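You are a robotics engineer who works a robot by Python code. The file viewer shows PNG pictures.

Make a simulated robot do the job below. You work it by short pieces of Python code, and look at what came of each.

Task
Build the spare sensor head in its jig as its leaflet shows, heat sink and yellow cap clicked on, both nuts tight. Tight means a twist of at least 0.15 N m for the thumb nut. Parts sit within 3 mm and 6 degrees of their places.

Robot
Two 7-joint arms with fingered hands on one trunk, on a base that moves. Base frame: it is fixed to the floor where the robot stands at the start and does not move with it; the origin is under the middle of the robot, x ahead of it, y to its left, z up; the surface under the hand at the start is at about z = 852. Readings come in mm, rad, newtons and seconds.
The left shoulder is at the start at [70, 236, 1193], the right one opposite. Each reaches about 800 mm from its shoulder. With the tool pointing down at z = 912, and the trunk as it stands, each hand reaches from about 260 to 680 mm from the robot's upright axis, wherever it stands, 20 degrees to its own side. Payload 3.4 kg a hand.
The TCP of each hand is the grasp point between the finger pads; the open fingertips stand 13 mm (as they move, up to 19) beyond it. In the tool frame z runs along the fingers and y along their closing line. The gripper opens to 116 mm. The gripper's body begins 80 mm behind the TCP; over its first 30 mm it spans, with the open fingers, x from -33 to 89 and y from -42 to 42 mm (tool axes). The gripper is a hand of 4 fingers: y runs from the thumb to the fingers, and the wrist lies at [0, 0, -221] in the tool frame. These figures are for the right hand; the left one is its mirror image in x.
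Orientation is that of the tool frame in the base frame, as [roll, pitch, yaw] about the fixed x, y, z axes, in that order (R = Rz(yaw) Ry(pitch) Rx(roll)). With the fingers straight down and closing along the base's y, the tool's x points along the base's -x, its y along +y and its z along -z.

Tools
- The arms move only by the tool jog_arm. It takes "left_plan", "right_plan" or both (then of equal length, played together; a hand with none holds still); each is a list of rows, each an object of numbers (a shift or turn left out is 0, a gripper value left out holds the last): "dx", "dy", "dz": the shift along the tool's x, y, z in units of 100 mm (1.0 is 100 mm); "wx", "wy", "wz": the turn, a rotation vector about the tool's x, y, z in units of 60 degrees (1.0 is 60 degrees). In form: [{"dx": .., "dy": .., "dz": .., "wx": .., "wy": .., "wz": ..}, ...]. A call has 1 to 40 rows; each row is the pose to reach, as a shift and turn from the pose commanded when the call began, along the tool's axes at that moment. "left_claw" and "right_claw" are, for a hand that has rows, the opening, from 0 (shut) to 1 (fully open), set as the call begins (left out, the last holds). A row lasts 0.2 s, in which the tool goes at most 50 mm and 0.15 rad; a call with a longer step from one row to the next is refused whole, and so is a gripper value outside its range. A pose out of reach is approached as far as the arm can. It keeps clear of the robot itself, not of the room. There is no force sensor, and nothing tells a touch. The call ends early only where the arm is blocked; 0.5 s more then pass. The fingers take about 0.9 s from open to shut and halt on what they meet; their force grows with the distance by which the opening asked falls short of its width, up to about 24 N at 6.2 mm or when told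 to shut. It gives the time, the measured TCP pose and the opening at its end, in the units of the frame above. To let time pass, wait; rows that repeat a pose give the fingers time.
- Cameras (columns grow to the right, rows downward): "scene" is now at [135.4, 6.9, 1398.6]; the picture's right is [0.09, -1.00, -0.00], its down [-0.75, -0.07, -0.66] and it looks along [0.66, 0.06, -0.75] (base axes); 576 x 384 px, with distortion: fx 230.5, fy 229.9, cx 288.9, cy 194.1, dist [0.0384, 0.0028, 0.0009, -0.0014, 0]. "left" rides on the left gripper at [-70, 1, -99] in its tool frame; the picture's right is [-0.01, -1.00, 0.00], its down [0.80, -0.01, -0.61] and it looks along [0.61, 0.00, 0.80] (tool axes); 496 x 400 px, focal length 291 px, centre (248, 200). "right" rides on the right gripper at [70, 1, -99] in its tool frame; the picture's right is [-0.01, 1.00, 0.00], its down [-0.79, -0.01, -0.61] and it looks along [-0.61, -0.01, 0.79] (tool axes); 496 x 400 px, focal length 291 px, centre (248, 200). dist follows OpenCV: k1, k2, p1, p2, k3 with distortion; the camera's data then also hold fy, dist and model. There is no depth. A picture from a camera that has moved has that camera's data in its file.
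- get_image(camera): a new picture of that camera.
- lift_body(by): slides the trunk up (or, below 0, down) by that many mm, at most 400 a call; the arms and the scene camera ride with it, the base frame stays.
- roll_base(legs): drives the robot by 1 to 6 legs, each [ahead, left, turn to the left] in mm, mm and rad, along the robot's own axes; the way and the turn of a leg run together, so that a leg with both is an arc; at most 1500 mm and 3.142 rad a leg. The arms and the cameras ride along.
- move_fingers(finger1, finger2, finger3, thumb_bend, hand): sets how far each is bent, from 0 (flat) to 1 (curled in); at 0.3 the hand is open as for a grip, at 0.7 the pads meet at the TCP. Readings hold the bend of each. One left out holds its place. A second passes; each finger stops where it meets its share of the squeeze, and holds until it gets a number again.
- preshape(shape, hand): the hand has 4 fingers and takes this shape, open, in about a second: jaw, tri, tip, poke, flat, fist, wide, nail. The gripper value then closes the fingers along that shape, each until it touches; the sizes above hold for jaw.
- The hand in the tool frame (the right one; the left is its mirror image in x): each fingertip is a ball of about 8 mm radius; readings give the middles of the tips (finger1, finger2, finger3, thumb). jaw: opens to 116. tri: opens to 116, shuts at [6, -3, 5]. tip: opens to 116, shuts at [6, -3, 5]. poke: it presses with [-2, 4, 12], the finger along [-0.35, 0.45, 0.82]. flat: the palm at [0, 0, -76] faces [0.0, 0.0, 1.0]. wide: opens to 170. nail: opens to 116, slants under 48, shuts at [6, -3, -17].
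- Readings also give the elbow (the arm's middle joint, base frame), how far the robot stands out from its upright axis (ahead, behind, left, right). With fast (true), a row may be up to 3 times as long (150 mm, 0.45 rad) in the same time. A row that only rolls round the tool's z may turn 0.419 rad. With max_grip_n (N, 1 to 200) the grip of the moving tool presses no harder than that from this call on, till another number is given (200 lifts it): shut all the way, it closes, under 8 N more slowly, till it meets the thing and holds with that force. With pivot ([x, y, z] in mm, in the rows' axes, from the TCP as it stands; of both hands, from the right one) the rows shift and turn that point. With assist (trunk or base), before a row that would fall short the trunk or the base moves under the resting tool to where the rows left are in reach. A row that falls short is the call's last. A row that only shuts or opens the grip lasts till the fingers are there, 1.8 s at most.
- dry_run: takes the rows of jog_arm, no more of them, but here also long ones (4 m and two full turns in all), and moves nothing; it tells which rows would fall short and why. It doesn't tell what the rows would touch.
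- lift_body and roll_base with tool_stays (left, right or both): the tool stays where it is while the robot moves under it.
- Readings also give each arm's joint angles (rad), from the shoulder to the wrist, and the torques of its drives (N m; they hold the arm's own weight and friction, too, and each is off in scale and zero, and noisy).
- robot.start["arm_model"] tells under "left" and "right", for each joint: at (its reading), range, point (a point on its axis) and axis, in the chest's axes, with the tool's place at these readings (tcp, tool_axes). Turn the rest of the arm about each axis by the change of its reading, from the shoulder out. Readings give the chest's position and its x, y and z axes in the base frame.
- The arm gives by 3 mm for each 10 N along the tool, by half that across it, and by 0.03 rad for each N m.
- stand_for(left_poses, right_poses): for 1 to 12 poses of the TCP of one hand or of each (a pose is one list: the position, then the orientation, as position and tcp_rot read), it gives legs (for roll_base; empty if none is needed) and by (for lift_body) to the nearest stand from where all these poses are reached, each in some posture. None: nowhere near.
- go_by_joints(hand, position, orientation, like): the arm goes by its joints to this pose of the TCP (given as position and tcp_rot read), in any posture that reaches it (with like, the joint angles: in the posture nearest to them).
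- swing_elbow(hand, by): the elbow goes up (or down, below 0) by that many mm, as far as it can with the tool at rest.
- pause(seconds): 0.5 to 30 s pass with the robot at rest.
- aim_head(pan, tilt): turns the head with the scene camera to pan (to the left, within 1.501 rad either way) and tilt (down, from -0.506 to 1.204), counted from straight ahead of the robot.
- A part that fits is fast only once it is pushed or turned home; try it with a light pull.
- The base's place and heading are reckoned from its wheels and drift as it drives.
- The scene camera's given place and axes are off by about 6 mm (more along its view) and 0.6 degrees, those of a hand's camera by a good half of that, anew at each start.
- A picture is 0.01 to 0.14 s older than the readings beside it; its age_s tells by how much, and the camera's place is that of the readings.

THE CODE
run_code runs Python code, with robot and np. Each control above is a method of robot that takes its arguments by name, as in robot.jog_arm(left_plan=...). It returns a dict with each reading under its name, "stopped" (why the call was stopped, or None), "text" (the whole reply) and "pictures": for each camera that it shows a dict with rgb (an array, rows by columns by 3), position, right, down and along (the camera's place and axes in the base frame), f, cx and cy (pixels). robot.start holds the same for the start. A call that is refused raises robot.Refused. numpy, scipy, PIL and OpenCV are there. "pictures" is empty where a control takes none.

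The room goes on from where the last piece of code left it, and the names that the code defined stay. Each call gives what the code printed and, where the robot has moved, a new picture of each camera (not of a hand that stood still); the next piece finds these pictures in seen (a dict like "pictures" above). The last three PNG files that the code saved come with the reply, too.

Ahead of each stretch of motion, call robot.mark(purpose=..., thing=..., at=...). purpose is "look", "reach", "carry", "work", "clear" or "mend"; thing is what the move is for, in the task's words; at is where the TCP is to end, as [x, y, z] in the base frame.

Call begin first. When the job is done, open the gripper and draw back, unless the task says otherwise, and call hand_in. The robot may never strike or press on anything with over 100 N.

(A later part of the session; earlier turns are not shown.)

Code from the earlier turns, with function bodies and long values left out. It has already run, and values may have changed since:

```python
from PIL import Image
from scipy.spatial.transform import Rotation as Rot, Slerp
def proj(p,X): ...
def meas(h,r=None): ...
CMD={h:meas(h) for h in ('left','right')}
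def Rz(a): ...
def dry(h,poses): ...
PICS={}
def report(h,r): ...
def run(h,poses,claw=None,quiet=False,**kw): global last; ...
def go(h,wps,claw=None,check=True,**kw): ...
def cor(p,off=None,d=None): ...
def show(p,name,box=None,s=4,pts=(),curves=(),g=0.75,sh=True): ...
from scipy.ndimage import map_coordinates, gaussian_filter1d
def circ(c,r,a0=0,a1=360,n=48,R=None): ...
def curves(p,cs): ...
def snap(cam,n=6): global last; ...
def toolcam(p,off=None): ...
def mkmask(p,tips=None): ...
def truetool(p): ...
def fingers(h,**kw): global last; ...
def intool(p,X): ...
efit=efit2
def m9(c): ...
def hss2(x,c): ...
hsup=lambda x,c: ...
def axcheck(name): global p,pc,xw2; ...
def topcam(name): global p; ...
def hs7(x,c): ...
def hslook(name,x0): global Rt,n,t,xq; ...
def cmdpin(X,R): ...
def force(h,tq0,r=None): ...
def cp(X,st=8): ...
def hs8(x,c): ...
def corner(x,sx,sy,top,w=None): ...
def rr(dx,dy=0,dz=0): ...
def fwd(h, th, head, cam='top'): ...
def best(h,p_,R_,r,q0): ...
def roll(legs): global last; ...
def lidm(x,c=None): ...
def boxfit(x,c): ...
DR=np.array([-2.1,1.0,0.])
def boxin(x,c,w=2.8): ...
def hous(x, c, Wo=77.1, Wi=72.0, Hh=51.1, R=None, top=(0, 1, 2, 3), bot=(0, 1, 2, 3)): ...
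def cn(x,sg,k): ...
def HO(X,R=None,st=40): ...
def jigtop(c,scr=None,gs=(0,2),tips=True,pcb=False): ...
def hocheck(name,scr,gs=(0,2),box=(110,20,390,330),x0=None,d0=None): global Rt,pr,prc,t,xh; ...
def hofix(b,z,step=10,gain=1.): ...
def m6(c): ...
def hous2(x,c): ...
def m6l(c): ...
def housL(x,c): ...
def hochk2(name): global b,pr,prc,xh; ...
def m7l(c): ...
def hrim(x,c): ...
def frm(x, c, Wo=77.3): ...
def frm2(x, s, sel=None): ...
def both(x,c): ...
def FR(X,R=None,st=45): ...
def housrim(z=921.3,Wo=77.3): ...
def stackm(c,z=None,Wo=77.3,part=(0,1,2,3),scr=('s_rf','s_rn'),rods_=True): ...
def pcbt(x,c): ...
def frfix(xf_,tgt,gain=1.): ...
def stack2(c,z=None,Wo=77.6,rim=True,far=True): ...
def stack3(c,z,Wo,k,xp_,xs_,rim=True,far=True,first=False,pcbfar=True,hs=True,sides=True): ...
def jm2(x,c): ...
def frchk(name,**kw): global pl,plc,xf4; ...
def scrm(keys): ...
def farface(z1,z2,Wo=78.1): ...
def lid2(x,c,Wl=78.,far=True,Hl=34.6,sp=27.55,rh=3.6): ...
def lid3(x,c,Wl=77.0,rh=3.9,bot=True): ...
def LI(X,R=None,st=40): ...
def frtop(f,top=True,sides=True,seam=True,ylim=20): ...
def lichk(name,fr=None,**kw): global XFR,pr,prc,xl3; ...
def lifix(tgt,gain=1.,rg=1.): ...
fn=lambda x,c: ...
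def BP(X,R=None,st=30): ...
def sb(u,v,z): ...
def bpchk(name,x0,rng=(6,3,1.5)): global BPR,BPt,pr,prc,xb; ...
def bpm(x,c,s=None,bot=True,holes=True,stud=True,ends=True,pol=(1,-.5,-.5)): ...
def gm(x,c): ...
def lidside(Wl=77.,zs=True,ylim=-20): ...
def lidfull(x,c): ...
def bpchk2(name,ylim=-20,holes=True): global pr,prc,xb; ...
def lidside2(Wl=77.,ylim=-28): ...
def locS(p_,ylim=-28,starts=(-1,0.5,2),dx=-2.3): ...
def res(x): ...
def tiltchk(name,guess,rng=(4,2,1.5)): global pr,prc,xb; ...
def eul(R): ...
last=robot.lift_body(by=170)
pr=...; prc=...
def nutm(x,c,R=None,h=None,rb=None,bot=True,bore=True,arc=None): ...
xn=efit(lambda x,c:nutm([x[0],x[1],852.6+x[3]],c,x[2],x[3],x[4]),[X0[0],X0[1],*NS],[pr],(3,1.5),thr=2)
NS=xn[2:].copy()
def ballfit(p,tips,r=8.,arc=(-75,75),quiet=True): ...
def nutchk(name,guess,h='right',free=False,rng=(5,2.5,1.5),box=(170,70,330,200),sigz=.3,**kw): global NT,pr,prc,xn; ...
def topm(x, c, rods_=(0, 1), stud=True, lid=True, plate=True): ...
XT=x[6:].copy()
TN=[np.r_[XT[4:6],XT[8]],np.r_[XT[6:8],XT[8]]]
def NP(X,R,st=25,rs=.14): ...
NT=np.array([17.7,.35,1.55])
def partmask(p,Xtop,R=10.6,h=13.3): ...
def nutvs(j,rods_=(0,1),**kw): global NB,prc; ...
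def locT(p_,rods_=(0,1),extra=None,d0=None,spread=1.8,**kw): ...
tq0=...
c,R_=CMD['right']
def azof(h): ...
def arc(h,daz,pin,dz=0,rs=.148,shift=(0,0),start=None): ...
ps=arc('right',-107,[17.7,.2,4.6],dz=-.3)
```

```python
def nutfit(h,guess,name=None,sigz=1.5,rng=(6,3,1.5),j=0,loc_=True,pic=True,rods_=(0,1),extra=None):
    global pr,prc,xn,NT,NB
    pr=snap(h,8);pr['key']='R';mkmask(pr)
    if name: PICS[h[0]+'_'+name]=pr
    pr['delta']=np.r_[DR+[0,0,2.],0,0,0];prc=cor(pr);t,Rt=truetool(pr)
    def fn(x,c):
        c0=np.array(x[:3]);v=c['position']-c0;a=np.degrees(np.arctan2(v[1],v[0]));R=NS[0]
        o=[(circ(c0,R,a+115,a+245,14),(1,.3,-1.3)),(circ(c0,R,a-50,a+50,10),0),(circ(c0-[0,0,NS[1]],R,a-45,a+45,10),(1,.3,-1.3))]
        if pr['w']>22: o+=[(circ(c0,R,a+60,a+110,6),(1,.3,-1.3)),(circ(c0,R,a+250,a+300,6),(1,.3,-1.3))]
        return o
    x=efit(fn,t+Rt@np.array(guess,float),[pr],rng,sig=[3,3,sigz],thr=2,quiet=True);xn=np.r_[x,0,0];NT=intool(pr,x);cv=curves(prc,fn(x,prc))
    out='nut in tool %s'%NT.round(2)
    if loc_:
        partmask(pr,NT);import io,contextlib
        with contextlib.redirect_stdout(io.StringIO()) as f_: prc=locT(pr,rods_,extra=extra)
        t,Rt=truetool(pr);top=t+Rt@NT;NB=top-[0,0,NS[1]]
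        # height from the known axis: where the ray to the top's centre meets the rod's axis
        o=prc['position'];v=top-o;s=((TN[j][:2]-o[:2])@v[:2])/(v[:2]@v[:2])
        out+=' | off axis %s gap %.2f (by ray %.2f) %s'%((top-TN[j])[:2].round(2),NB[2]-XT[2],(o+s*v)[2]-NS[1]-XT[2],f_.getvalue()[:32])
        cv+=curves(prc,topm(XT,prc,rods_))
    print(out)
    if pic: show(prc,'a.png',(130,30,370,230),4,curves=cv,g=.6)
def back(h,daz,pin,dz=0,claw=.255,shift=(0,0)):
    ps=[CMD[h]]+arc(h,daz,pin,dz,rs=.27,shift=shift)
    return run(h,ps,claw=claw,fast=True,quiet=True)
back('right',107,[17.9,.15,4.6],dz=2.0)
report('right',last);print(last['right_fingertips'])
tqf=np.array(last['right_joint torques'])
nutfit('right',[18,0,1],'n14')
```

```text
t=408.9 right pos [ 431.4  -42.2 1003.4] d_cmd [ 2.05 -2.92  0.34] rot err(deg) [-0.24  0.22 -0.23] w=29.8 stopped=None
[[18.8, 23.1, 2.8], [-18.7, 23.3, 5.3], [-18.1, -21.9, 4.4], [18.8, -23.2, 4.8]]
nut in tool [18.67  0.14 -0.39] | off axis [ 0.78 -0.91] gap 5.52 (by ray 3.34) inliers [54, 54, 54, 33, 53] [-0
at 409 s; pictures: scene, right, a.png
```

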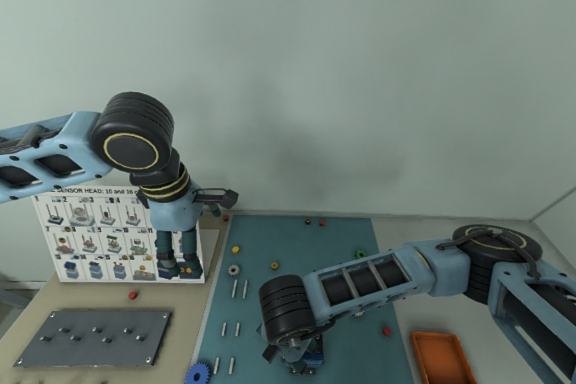

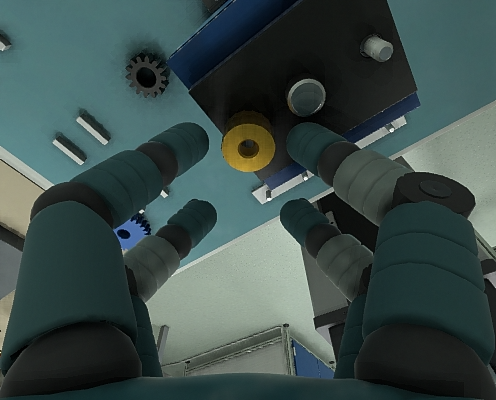

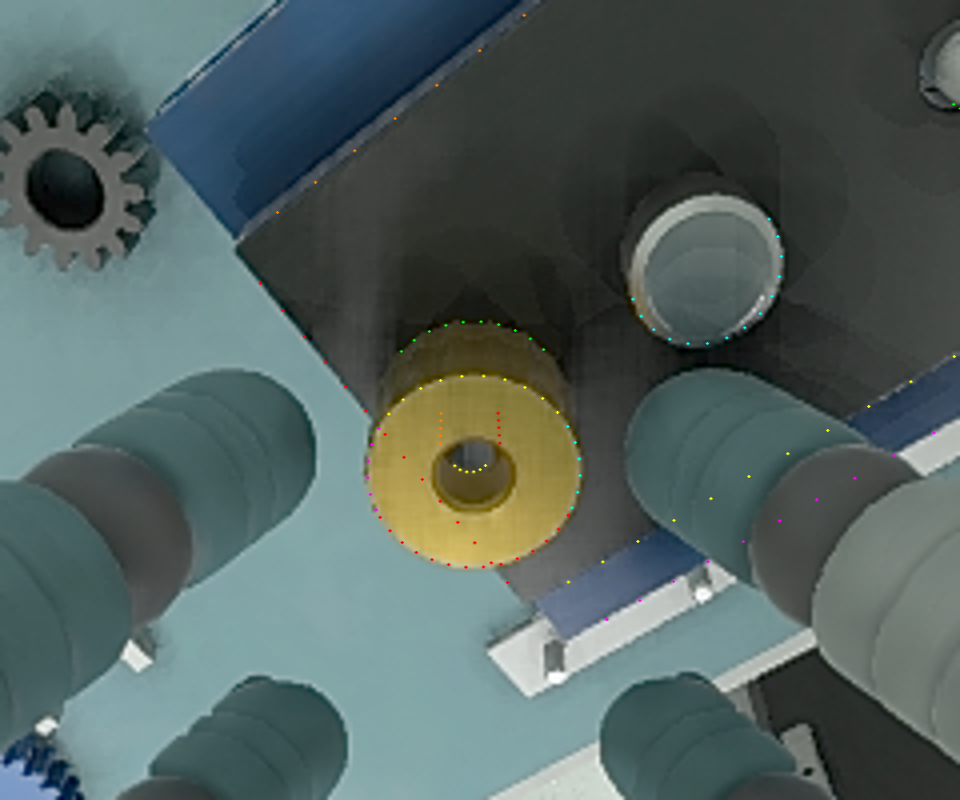

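```python
NS=NS*1.012;TN[0]=TN[0]+[0,-.5,0];NT=np.array([18.05,.15,.8])
def turn(h,daz,pin,grip,dz=-.6,shift=(0,0),rs=.148):
    ps=[CMD[h]]*2+arc(h,daz,pin,dz,rs=rs,shift=shift)
    return run(h,ps,claw=0.06,max_grip_n=grip,quiet=True)
def cycle(h,name,grip=12,j=0,want=np.array([18.2,.1,1.2]),ret=True,span=107,**kw):
    global NT
    R_=CMD[h][1];e_=R_@(NT-want)
    turn(h,-span,want+[0,0,3.5],grip,dz=-.6+np.clip(e_[2],-1,.6),shift=np.clip(e_[:2],-1,1)*.7)
    tq=np.array(last[h+'_joint torques']);p_,Rm=meas(h,last)
    print('t',last['time_s'],'torques',tq,'yaw lag',np.degrees(Rot.from_matrix(Rm@CMD[h][1].T).as_rotvec()[2]).round(2),'w',last[h+'_grip_width'])
    nutfit(h,want,name+'a',j=j,**kw);PICS[h[0]+'_'+name+'a']=pr
    if ret:
        back(h,span,want+[0,0,3.5],dz=0)
        nutfit(h,NT,name+'b',j=j,**kw)
cycle('right','n15');cycle('right','n16')
```

```text
t 412.9 torques [ 7.79 -1.4   4.62  2.63 -0.26 -0.01  0.09] yaw lag -0.03 w 13.4
nut in tool [18.58  0.28  0.74] | off axis [ 0.14 -0.01] gap 3.38 (by ray 3.57) inliers [21, 12, 44, 18, 44] [-2
nut in tool [18.19  0.3   1.66] | off axis [ 0.36 -0.16] gap 4.08 (by ray 3.32) inliers [32, 54, 9, 27, 54] [-0.
t 419.6 torques [ 7.97 -0.72  4.37  1.68 -0.56 -0.12 -0.03] yaw lag 0.14 w 14.6
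nut in tool [17.61  0.04  1.28] | off axis [ 0.17 -0.1 ] gap 2.92 (by ray 3.04) inliers [45, 25, 35, 22, 45] [-2
nut in tool [17.87 -0.32 -0.44] | off axis [ 0.38 -0.13] gap 3.79 (by ray 3.05) inliers [53, 53, 24, 27, 53] [-0
at 422 s; pictures: scene, a.png
```

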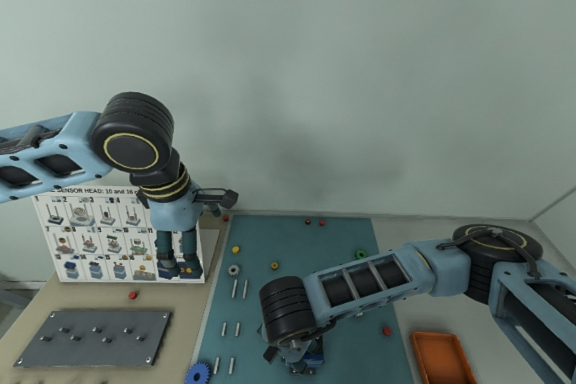

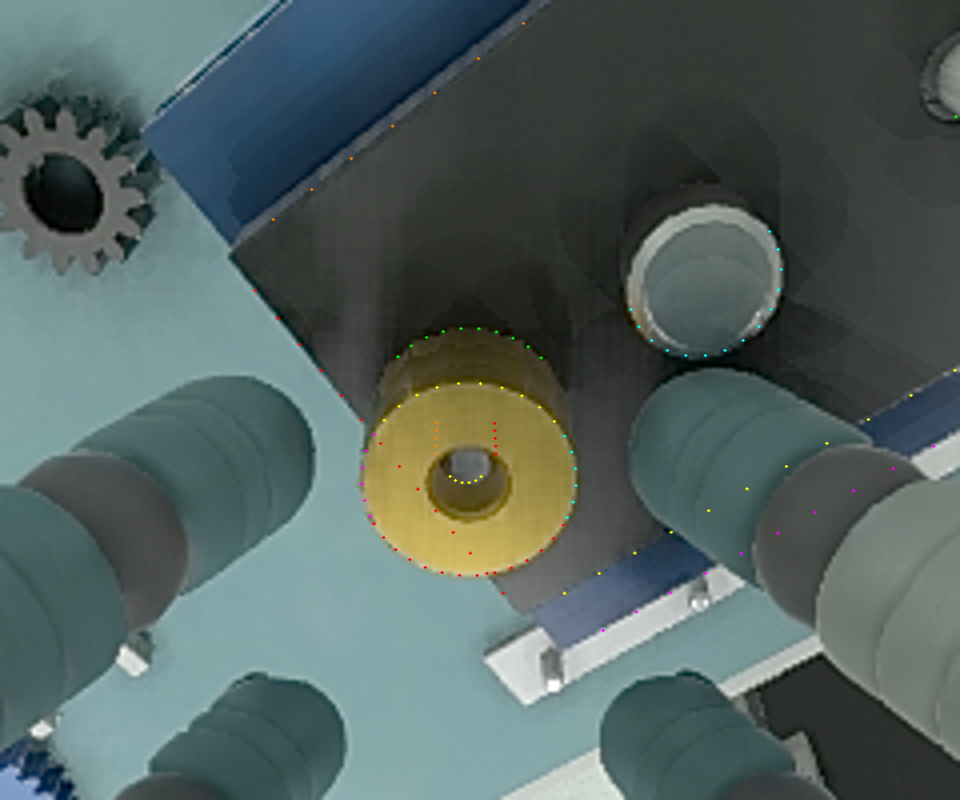

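```python
rs_=[robot.get_image(camera='right') for i in range(4)]
print([r.get('right_joint torques') for r in rs_],[k for k in rs_[0] if k!='pictures'][:40])
for i in(17,18,19): cycle('right','n%d'%i)
```

```text
[None, None, None, None] ['stopped', 'text', 'taken']
t 426.4 torques [ 8.28 -1.46  5.44  2.48 -0.71 -0.21  0.05] yaw lag -0.26 w 17.4
nut in tool [17.63 -0.24  0.01] | off axis [ 0.12 -0.06] gap 2.89 (by ray 3.00) inliers [43, 44, 44, 23, 43] [-2
nut in tool [18.06  0.28  0.05] | off axis [ 0.45 -0.17] gap 3.46 (by ray 2.57) inliers [53, 48, 53, 31, 53] [-2
t 433.3 torques [ 7.62 -1.8   4.91  2.44 -0.23 -0.62  0.09] yaw lag -0.09 w 14.7
nut in tool [18.47 -0.35  0.63] | off axis [ 0.3  -0.02] gap 2.37 (by ray 2.80) inliers [49, 17, 15, 20, 48] [-2
nut in tool [19.31 -0.43  0.95] | off axis [ 0.48 -0.14] gap 3.23 (by ray 2.30) inliers [54, 53, 53, 29, 53] [-1
t 439.9 torques [ 7.38 -0.93  4.57  2.51  0.01  0.57  0.05] yaw lag 0.03 w 14.2
nut in tool [18.92  0.48  1.01] | off axis [ 0.18 -0.08] gap 2.33 (by ray 2.50) inliers [45, 10, 46, 21, 46] [-2
nut in tool [18.13  1.08 -0.11] | off axis [ 0.43 -0.13] gap 2.84 (by ray 2.01) inliers [54, 53, 23, 30, 54] [-1
at 443 s; pictures: scene, a.png
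```

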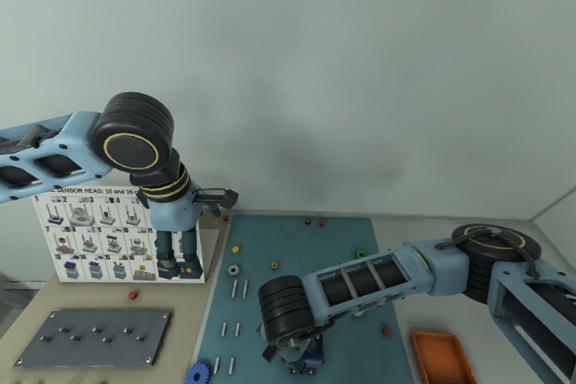

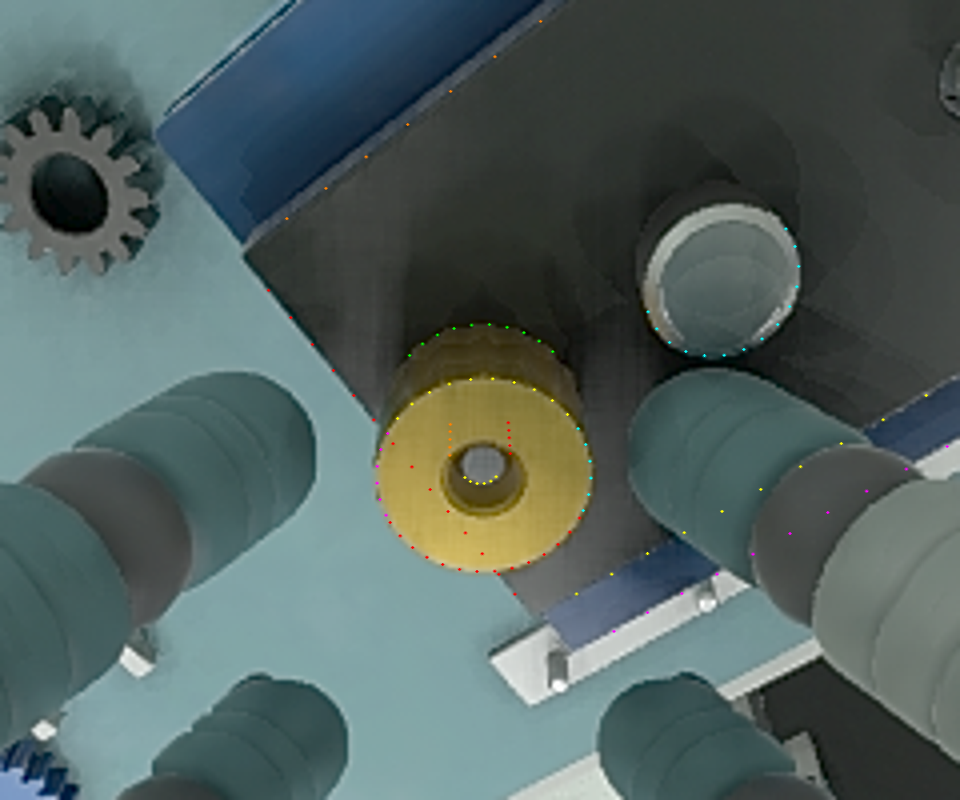

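```python
def cycle(h,name,grip=12,j=0,want=np.array([18.2,.1,.9]),ret=True,span=107,gain=.5,**kw):
    global NT
    R_=CMD[h][1];e_=R_@(NT-want)
    turn(h,-span,want+[0,0,3.5],grip,dz=-.3+gain*np.clip(e_[2],-1,1),shift=np.clip(e_[:2],-1.2,1.2)*gain)
    tq=np.array(last[h+'_joint torques']);p_,Rm=meas(h,last)
    print('t',last['time_s'],'torques',tq,'yaw lag',np.degrees(Rot.from_matrix(Rm@CMD[h][1].T).as_rotvec()[2]).round(2),'w',last[h+'_grip_width'],last['stopped'])
    nutfit(h,want,name+'a',j=j,**kw)
    if ret:
        back(h,span,want+[0,0,3.5],dz=0)
        nutfit(h,NT,name+'b',j=j,**kw)
for i in range(20,25): cycle('right','n%d'%i)
```

```text
t 446.9 torques [ 8.2  -2.28  4.55  2.35  0.1  -0.28  0.04] yaw lag 0.14 w 14.2 None
nut in tool [17.88  0.79  0.84] | off axis [ 0.17 -0.14] gap 2.18 (by ray 2.25) inliers [25, 18, 46, 20, 48] [-2
nut in tool [19.26  0.11  0.45] | off axis [ 0.39 -0.1 ] gap 2.44 (by ray 1.69) inliers [56, 56, 24, 32, 56] [-1
t 453.8 torques [ 6.9  -1.56  4.2   2.92  0.41 -0.07  0.12] yaw lag -0.26 w 14.8 None
nut in tool [18.67  0.13  1.33] | off axis [ 0.25 -0.04] gap 1.63 (by ray 1.95) inliers [46, 14, 46, 17, 46] [-2
nut in tool [18.09  0.77  1.08] | off axis [ 0.52 -0.16] gap 2.41 (by ray 1.41) inliers [49, 47, 52, 32, 49] [-2
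t 460.6 torques [ 7.97 -0.84  4.91  2.16 -0.35  0.46  0.05] yaw lag 0.08 w 16.3 None
nut in tool [17.91 -0.02  1.47] | off axis [ 0.28 -0.02] gap 1.41 (by ray 1.81) inliers [45, 45, 45, 23, 45] [-2
nut in tool [18.21 -0.25  1.95] | off axis [ 0.59 -0.25] gap 2.25 (by ray 1.03) inliers [54, 54, 54, 48, 54] [-1
t 467.3 torques [ 7.87 -1.75  5.01  1.63 -0.67 -0.34  0.05] yaw lag -0.37 w 14.0 None
nut in tool [18.27  0.19  1.83] | off axis [ 0.13 -0.13] gap 1.41 (by ray 1.45) inliers [51, 51, 9, 24, 51] [-2.
nut in tool [17.95 -0.22  1.31] | off axis [ 0.49 -0.14] gap 1.78 (by ray 0.85) inliers [53, 53, 21, 28, 53] [-1
t 474.1 torques [ 8.19 -1.74  5.22  2.33 -0.75 -0.18  0.05] yaw lag -0.32 w 16.2 None
nut in tool [17.69 -0.35  1.45] | off axis [ 0.23 -0.04] gap 0.91 (by ray 1.21) inliers [44, 24, 13, 20, 44] [-2
nut in tool [18.2   0.36  1.94] | off axis [ 0.58 -0.24] gap 1.68 (by ray 0.48) inliers [54, 54, 22, 28, 53] [-1
at 477 s; pictures: scene, a.png
```

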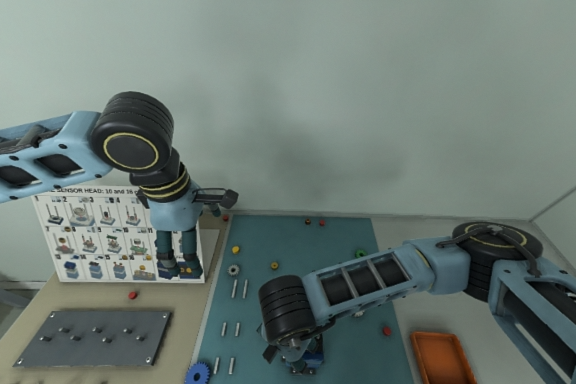

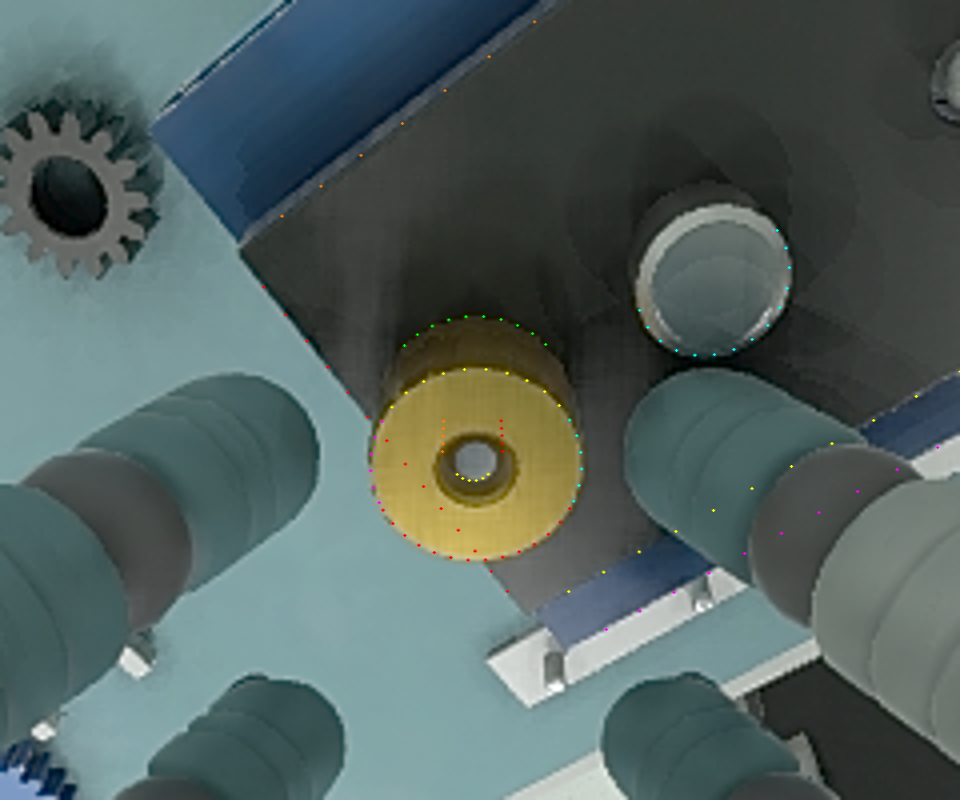

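```python
def tipdepth(p_,nt):
    q=toolcam(p_)
    def fn(x,c): return [(circ([x[0],x[1],nt[2]],NS[0],0,360,40),0),(circ([x[0],x[1],nt[2]+x[2]],2.0,0,360,14),0)]
    best_=[]
    x=efit(lambda x,c:[(circ([x[0],x[1],nt[2]],NS[0],a0,a0+110,14),0) for a0 in(-55,125)]+[(circ([x[0],x[1],nt[2]],NS[0],a0,a0+50,6),0) for a0 in(65,245) if p_['w']>22],nt[:2],[p_],(1.5,1.5),camfn=lambda x,i:q,quiet=True)
    uv0=proj(q,np.r_[x,nt[2]]);a=p_['rgb'].astype(float);yy,xx=np.mgrid[:400,:496];m=(xx-uv0[0])**2+(yy-uv0[1])**2<9**2
    w=np.clip(a[...,2]-.62*a[...,0],0,None)*m;w=np.clip(w/np.percentile(w[m],90),0,1);w[w<.3]=0
    uv=np.array([(w*xx).sum(),(w*yy).sum()])/w.sum();duv=proj(q,np.r_[x,nt[2]+1])-uv0
    return ((uv-uv0)@duv)/(duv@duv)
for i in range(19,25): print(i,round(tipdepth(PICS['r_n%db'%i],np.array([18.2,.3,1.5])+([0,.8,0] if i==19 else 0)),2),end='; ')
print()
for i in(25,26):
    cycle('right','n%d'%i,grip=30);print('tip depth',tipdepth(pr,NT))
```

```text
19 2.68; 20 2.44; 21 2.33; 22 2.15; 23 1.97; 24 1.65; 
t 481.0 torques [ 7.9  -1.37  4.82  1.98 -0.96 -0.51  0.1 ] yaw lag -0.03 w 17.1 None
nut in tool [17.2   0.05  1.45] | off axis [ 0.36 -0.03] gap 0.41 (by ray 0.90) inliers [44, 45, 40, 21, 44] [-1
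nut in tool [18.46  0.63  0.87] | off axis [ 0.54 -0.18] gap 1.33 (by ray 0.27) inliers [51, 51, 51, 53, 52] [-1
tip depth 1.325415699940653
t 487.8 torques [ 7.19 -1.6   4.62  2.76  0.06 -0.31  0.1 ] yaw lag -0.15 w 15.1 None
nut in tool [18.2   0.42  0.35] | off axis [ 0.27 -0.08] gap 0.18 (by ray 0.48) inliers [27, 9, 39, 20, 39] [-3.
nut in tool [17.73 -0.51  0.84] | off axis [ 0.52 -0.2 ] gap 0.91 (by ray -0.13) inliers [55, 54, 54, 55, 55] [-1
tip depth 0.9788541787573892
at 491 s; pictures: scene, a.png
```

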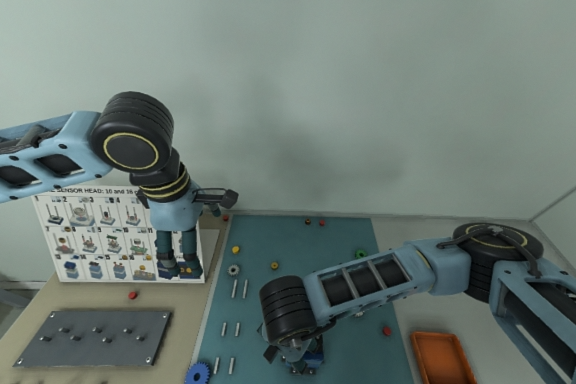

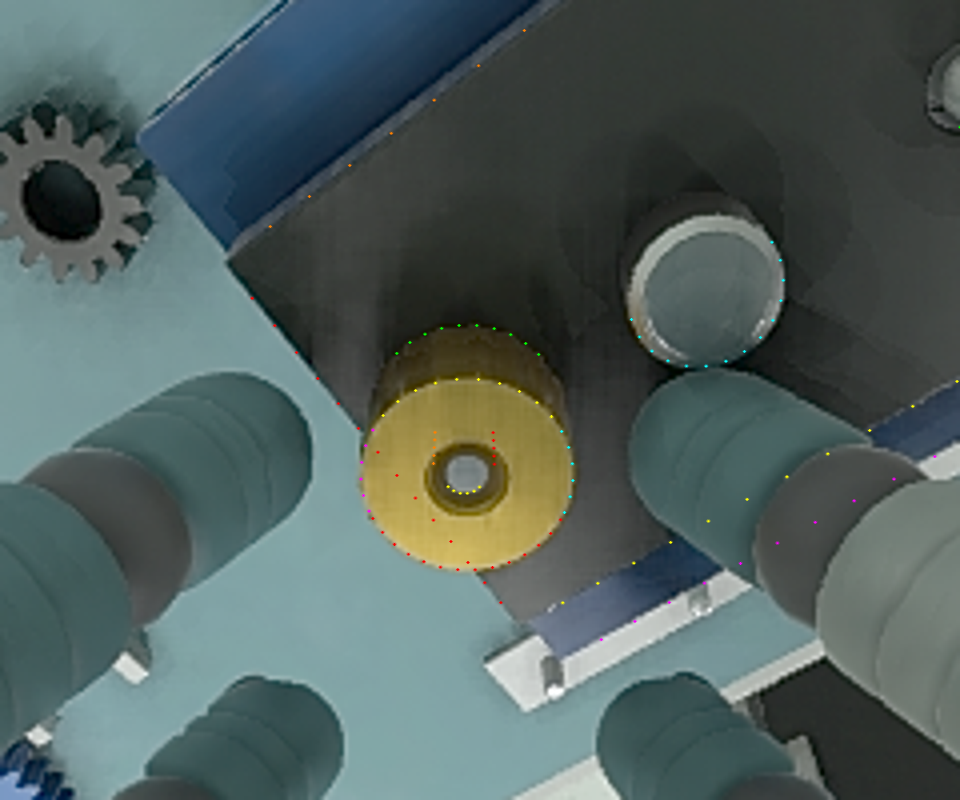

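```python
W2=np.array([18.2,.1,2.0])
cycle('right','n27',grip=30,want=W2,ret=False);print('tip depth',tipdepth(pr,NT),last['right_fingertips'])
```

```text
t 494.7 torques [ 8.1  -2.45  5.45  2.28 -0.47 -0.42  0.1 ] yaw lag -0.09 w 17.7 None
nut in tool [17.77  0.39  0.62] | off axis [ 0.28 -0.2 ] gap -0.10 (by ray 0.07) inliers [38, 30, 39, 20, 39] [-2
tip depth 0.8023366354871525 [[19.5, 16.3, 4.2], [-19.1, 5.8, 0.1], [-19.2, -5.3, -0.2], [18.2, -15.2, 2.9]]
at 495 s; pictures: scene, right, a.png
```

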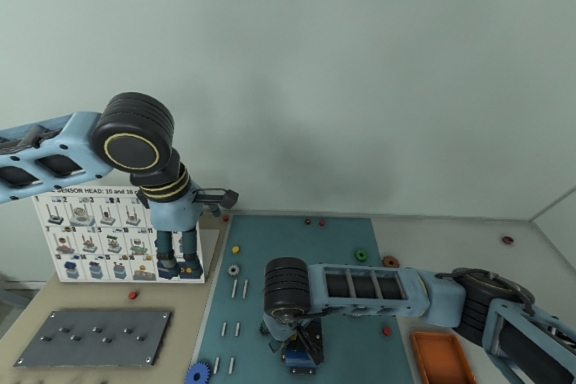

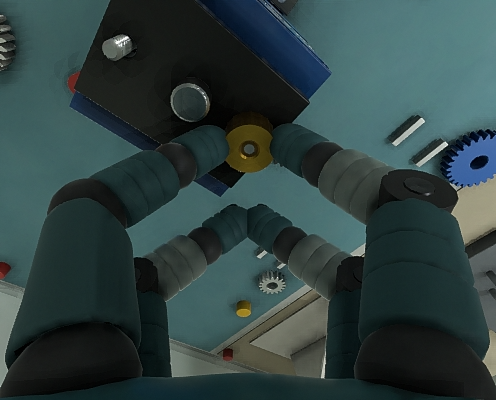

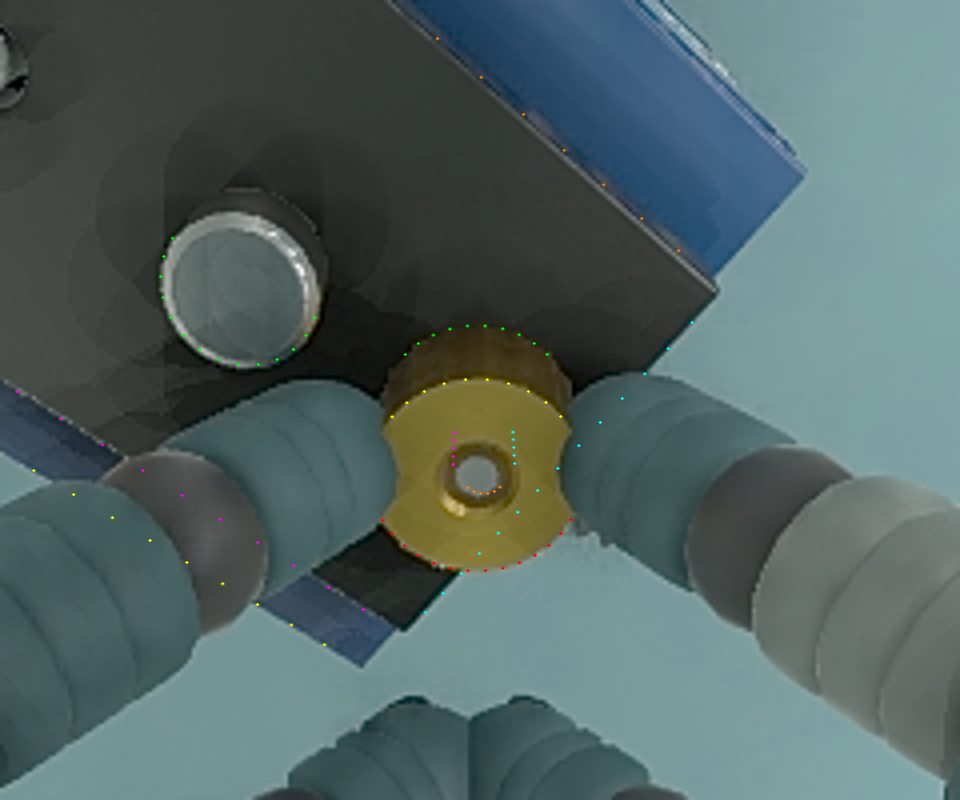

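```python
back('right',107,W2+[0,0,3.5],dz=.6)
nutfit('right',NT,'n27b');print('tip depth',tipdepth(pr,NT))
cycle('right','n28',grip=30,want=W2,ret=False);print('tip depth',tipdepth(pr,NT),last['right_fingertips'],last['right_bend'])
```

```text
nut in tool [18.1  -0.33  0.91] | off axis [ 0.53 -0.35] gap 0.75 (by ray -0.47) inliers [52, 52, 34, 52, 52] [-1
tip depth 0.8433542534836831
t 501.4 torques [ 7.41 -0.71  4.03  2.61  0.42  0.77  0.15] yaw lag 0.2 w 16.4 None
nut in tool [20.52  0.    1.98] | off axis [ 0.66 -0.33] gap -0.12 (by ray 0.49) inliers [47, 47, 19, 47, 47] [-1
tip depth 0.5855672772224471 [[18.9, 15.5, 3.9], [-18.8, 4.4, 1.1], [-19.0, -4.3, 0.5], [18.6, -15.4, 3.0]] [0.65, 0.72, 0.72, 0.64]
at 501 s; pictures: scene, a.png
```

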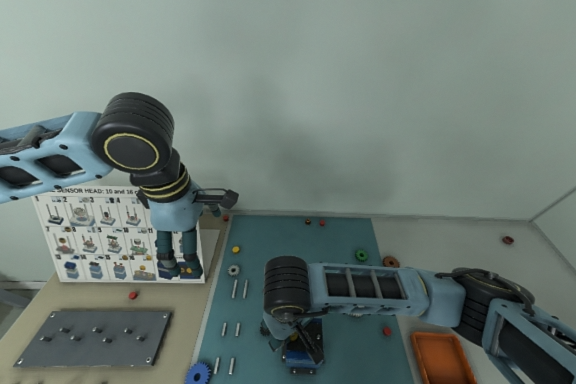

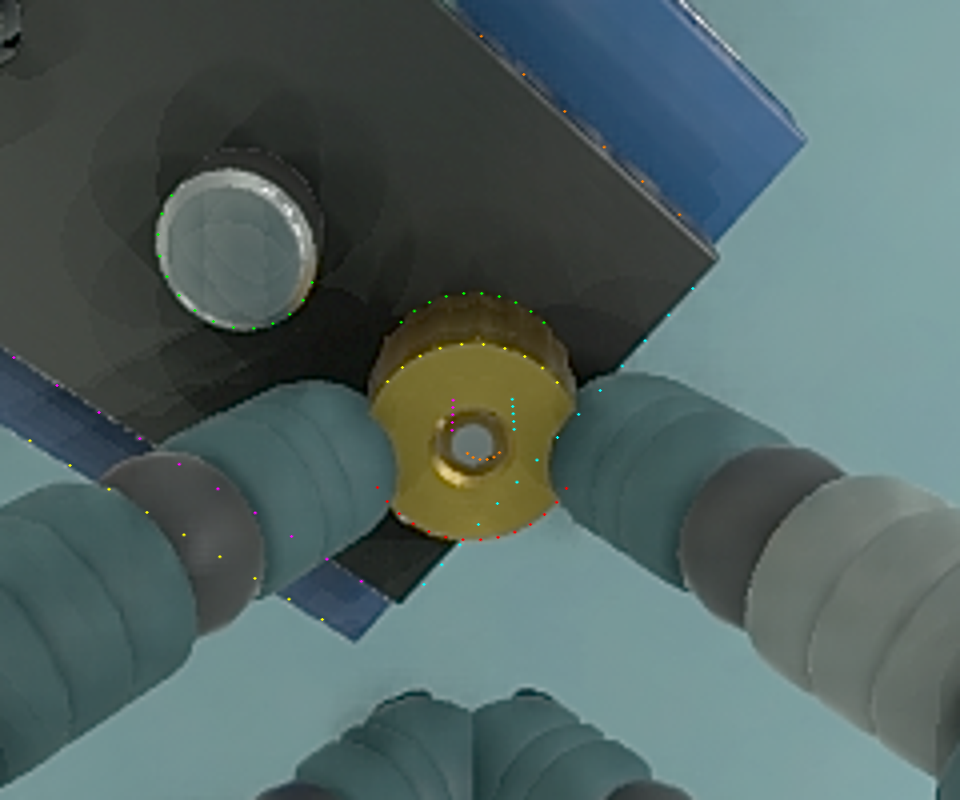

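```python
back('right',107,W2+[0,0,3.5],dz=0)
print(last['right_joint torques'])
nutfit('right',[18.3,0,1.5],'n28b');print('tip depth',tipdepth(pr,NT))
def unwrap(p_,guess):
    q=toolcam(p_)
    x=efit(lambda x,c:[(circ(x,NS[0],a0,a0+110,14),0) for a0 in(-55,125)]+[(circ(x,NS[0],a0,a0+50,6),0) for a0 in(65,245) if p_['w']>22],guess,[p_],(4,2,1.5),sig=[2,2,.7],camfn=lambda x,i:q,quiet=True)
    s=1 if p_['cam']=='right' else -1
    a=np.radians(np.arange(-60,60.1,.5))+(0 if q['position'][0]>x[0] else np.pi);z=np.linspace(2.5,11.5,30)
    P3=np.stack([np.c_[x[0]+NS[0]*np.cos(a),x[1]+NS[0]*np.sin(a),0*a+x[2]+zz] for zz in z]).reshape(-1,3);uv=proj(q,P3)
    img=p_['rgb'].astype(float).sum(2);S=map_coordinates(img,[uv[:,1],uv[:,0]],order=3).reshape(len(z),-1)
    g=np.linspace(-9.5,9.5,120);P3=np.array([[x[0]+u,x[1]+v,x[2]] for u in g[::-1] for v in g]);uv=proj(q,P3)
    Tp=map_coordinates(img,[uv[:,1],uv[:,0]],order=3).reshape(120,120)
    return S,Tp,x
def knurl(keys,guess=(18.2,0,1.2)):
    rows_=[];tops=[]
    for k in keys:
        S,Tp,x=unwrap(PICS[k],np.array(guess,float));pf=S.mean(0);hp=pf-gaussian_filter1d(pf,14)
        F=[(abs((hp*np.exp(1j*n*np.radians(np.arange(-60,60.1,.5)))).sum()),n) for n in range(12,60)];n=max(F)[1]
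        print(k,x.round(2),'strongest count',n,[ (m,round(float(np.degrees(np.angle((hp*np.exp(1j*m*np.radians(np.arange(-60,60.1,.5)))).sum())))/m,1)) for m in(n,24,32)])
        rows_.append(np.clip(128+(S-gaussian_filter1d(S.mean(0),14))*9,0,255))
        from scipy.ndimage import gaussian_filter
        tops.append(np.clip(128+(Tp-gaussian_filter(Tp,5))*14,0,255))
    Image.fromarray(np.vstack([np.vstack([r,np.zeros((3,r.shape[1]))]) for r in rows_]).astype(np.uint8)).resize((964,33*4*len(keys))).save('b.png')
    Image.fromarray(np.hstack(tops).astype(np.uint8)).resize((240*len(keys),240)).save('c.png')
knurl(['r_n24b','r_n25b','r_n26b','r_n27b','r_n28b'])
```

```text
[8.48, -1.17, 4.71, 1.31, 0.16, 0.13, -0.02]
nut in tool [18.83  0.74  1.91] | off axis [ 0.84 -0.4 ] gap 0.89 (by ray -0.93) inliers [51, 34, 16, 24, 51] [-1
tip depth 0.7526475165730478
r_n24b [18.34  0.36  1.68] strongest count 28 [(28, 4.7), (24, -2.2), (32, -2.0)]
r_n25b [18.54  0.65  0.76] strongest count 16 [(16, 3.3), (24, -0.1), (32, 5.3)]
r_n26b [17.86 -0.49  0.66] strongest count 34 [(34, -3.7), (24, 4.8), (32, -3.8)]
r_n27b [18.26 -0.32  0.64] strongest count 17 [(17, -10.1), (24, 7.5), (32, 2.4)]
r_n28b [18.98  0.75  1.66] strongest count 20 [(20, -1.7), (24, 6.0), (32, -2.3)]
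at 504 s; pictures: scene, right, a.png, b.png, c.png
```

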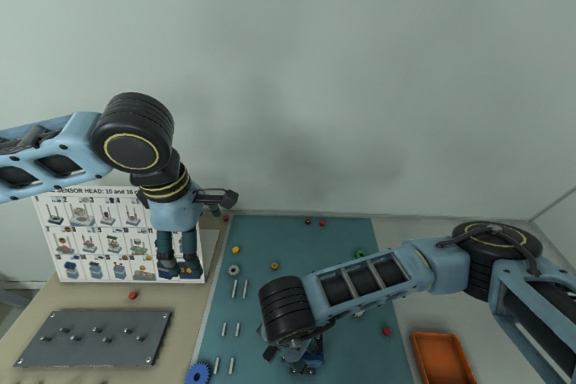

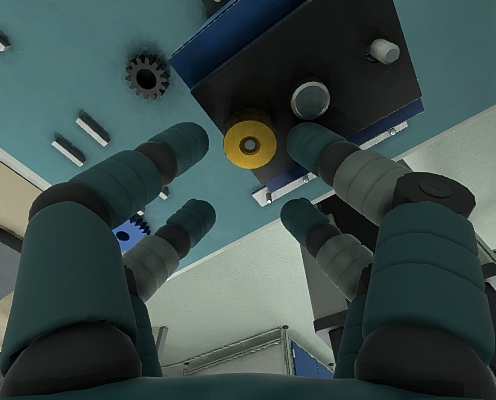

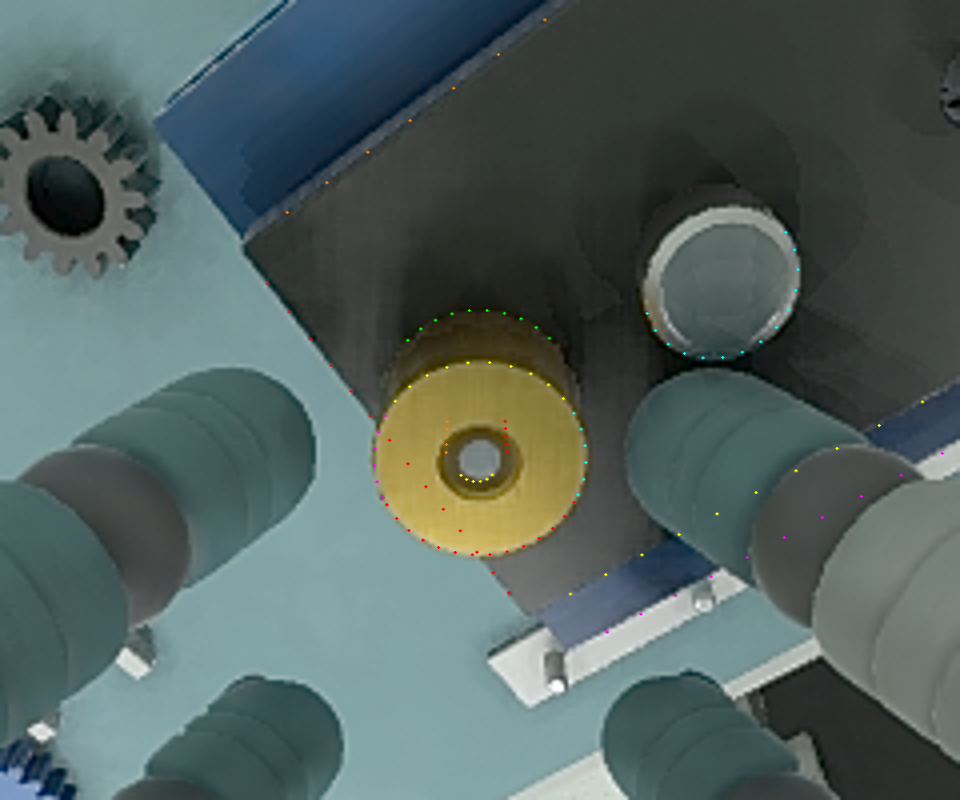

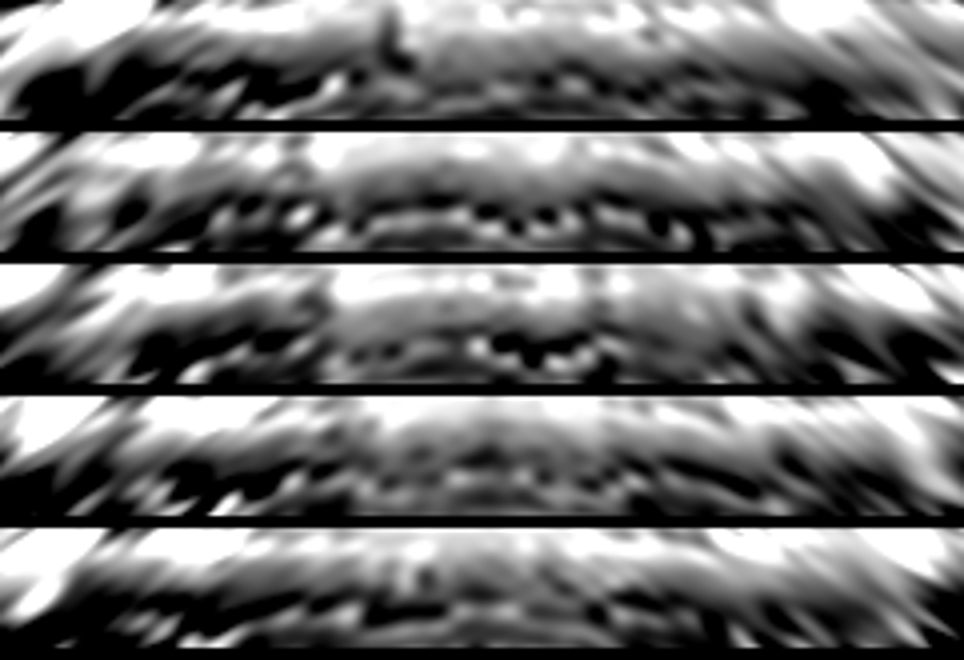

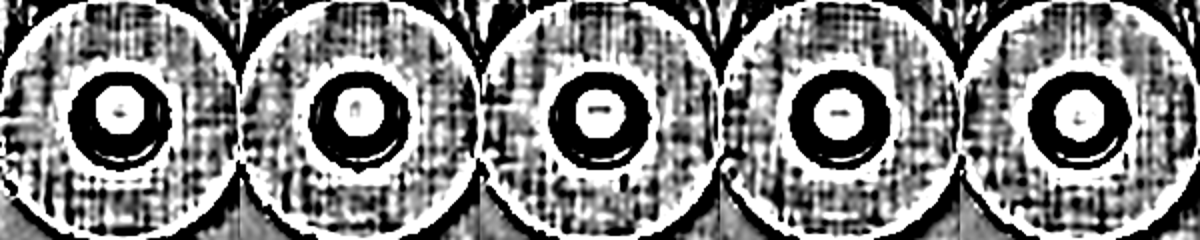

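```python
def padgap(p_,x0=18.4):
    B=ballfit(p_,[[x0,abs(p_['tips'][i][1])*np.sign(p_['tips'][i][1]),p_['tips'][i][2]] for i in((0,3) if (x0>0)==(p_['cam']=='right') else (1,2))]) if False else None
    a=p_['rgb'].astype(float);q=toolcam(p_);v=int(round(proj(q,np.array([x0,0,3.5]))[1]));yl=(a[...,0]-a[...,2])
    out=[]
    for r_ in range(v,v+9):
        pf=yl[r_,215:285];m=pf>.35*pf[25:45].max();xs_=np.where(m)[0];out.append(xs_.max()-xs_.min()+1)
    return out
for k in('r_n13','r_n24a','r_n25a','r_n26a','r_n27a','r_n28a'): print(k,padgap(PICS[k]))
tqf=np.array(last['right_joint torques'])
fingers('right',finger1=0.85,thumb_bend=0.85)
nutfit('right',NT,'n29c');print(padgap(pr),last['right_joint torques'])
```

```text
r_n13 [np.int64(44), np.int64(43), np.int64(43), np.int64(45), np.int64(45), np.int64(45), np.int64(45), np.int64(45), np.int64(47)]
r_n24a [np.int64(43), np.int64(43), np.int64(43), np.int64(43), np.int64(43), np.int64(43), np.int64(43), np.int64(44), np.int64(45)]
r_n25a [np.int64(39), np.int64(38), np.int64(39), np.int64(39), np.int64(39), np.int64(40), np.int64(40), np.int64(40), np.int64(42)]
r_n26a [np.int64(43), np.int64(42), np.int64(42), np.int64(41), np.int64(42), np.int64(42), np.int64(42), np.int64(42), np.int64(42)]
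r_n27a [np.int64(41), np.int64(41), np.int64(40), np.int64(40), np.int64(40), np.int64(41), np.int64(41), np.int64(41), np.int64(41)]
r_n28a [np.int64(37), np.int64(36), np.int64(35), np.int64(35), np.int64(35), np.int64(36), np.int64(37), np.int64(39), np.int64(39)]
t=505.4 right pos [ 432.3  -39.8 1001.2] d_cmd [ 2.68 -0.24  1.4 ] rot err(deg) [-0.3  -0.08 -0.12] w=16.2 stopped=None
[0.59, 0.6, 0.6, 0.67] [[19.1, 23.8, 5.4], [-19.6, 23.3, 5.5], [-18.8, -23.0, 3.6], [18.2, -7.4, 0.6]]
nut in tool [18.92  3.25  2.8 ] | off axis [0.18 1.45] gap 1.90 (by ray 3.00) inliers [1, 6, 6, 15, 3] [-1.76 
[np.int64(37), np.int64(37), np.int64(36), np.int64(36), np.int64(36), np.int64(36), np.int64(36), np.int64(36), np.int64(36)] [7.26, -0.79, 3.51, 1.73, 1.1, 0.55, 0.03]
at 505 s; pictures: scene, right, a.png
```

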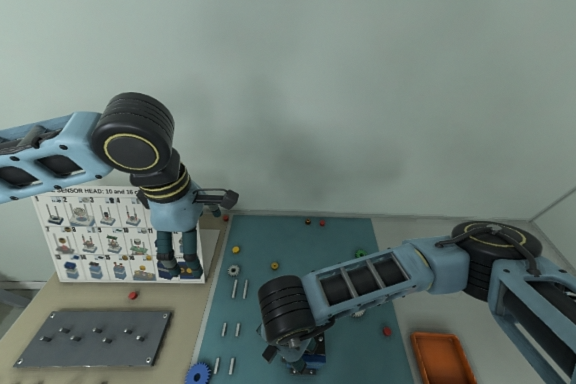

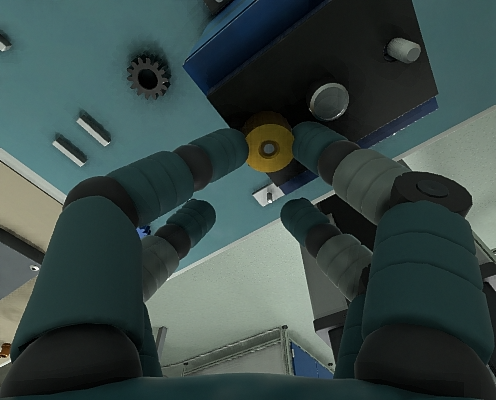

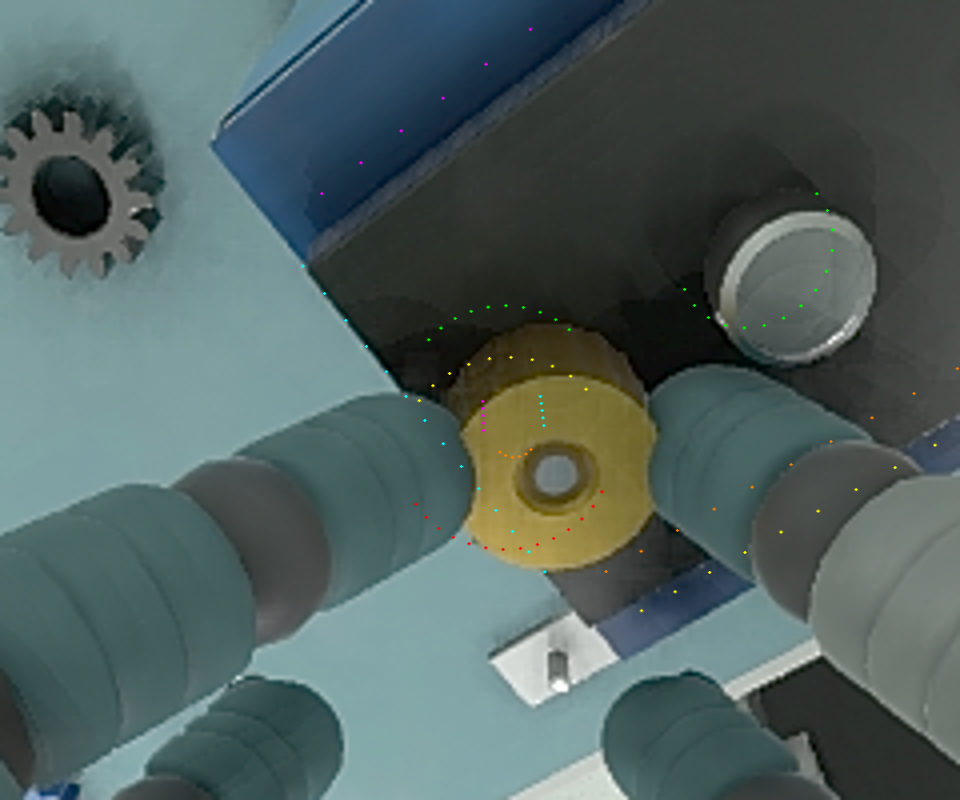

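```python
robot.mark(purpose='mend',thing='sensor head',at=[432,-41,1001])
r=robot.move_fingers(hand='right',thumb_bend=0.645);last=r;print(r['right_bend'],r['right_fingertips'])
pr=snap('right',6);show(pr,'b.png',(130,30,370,230),4,g=.6)
run('right',[CMD['right']]*2,claw=0.24,max_grip_n=30);print(last['right_fingertips'])
nutfit('right',[18.9,.7,1.6],'n29d');print('tip depth',tipdepth(pr,NT))
qs=snap('scene',8);show(qs,'c.png',(260,310,350,384),10)
```

```text
[0.59, 0.6, 0.6, 0.64] [[19.1, 23.8, 5.4], [-19.6, 23.3, 5.5], [-18.8, -23.0, 3.6], [18.8, -17.3, 5.9]]
t=508.5 right pos [ 432.3  -40.5 1001.1] d_cmd [ 2.68 -0.94  1.3 ] rot err(deg) [-0.19 -0.01 -0.17] w=27.6 stopped=None
[[19.3, 20.6, 4.0], [-19.2, 22.0, 4.9], [-19.0, -22.0, 4.4], [18.6, -22.0, 5.5]]
nut in tool [17.68  0.97  1.65] | off axis [0.69 0.24] gap -0.16 (by ray -1.05) inliers [34, 35, 13, 21, 34] [-0
tip depth 0.5763339967535498
at 509 s; pictures: scene, right, b.png, a.png, c.png
```

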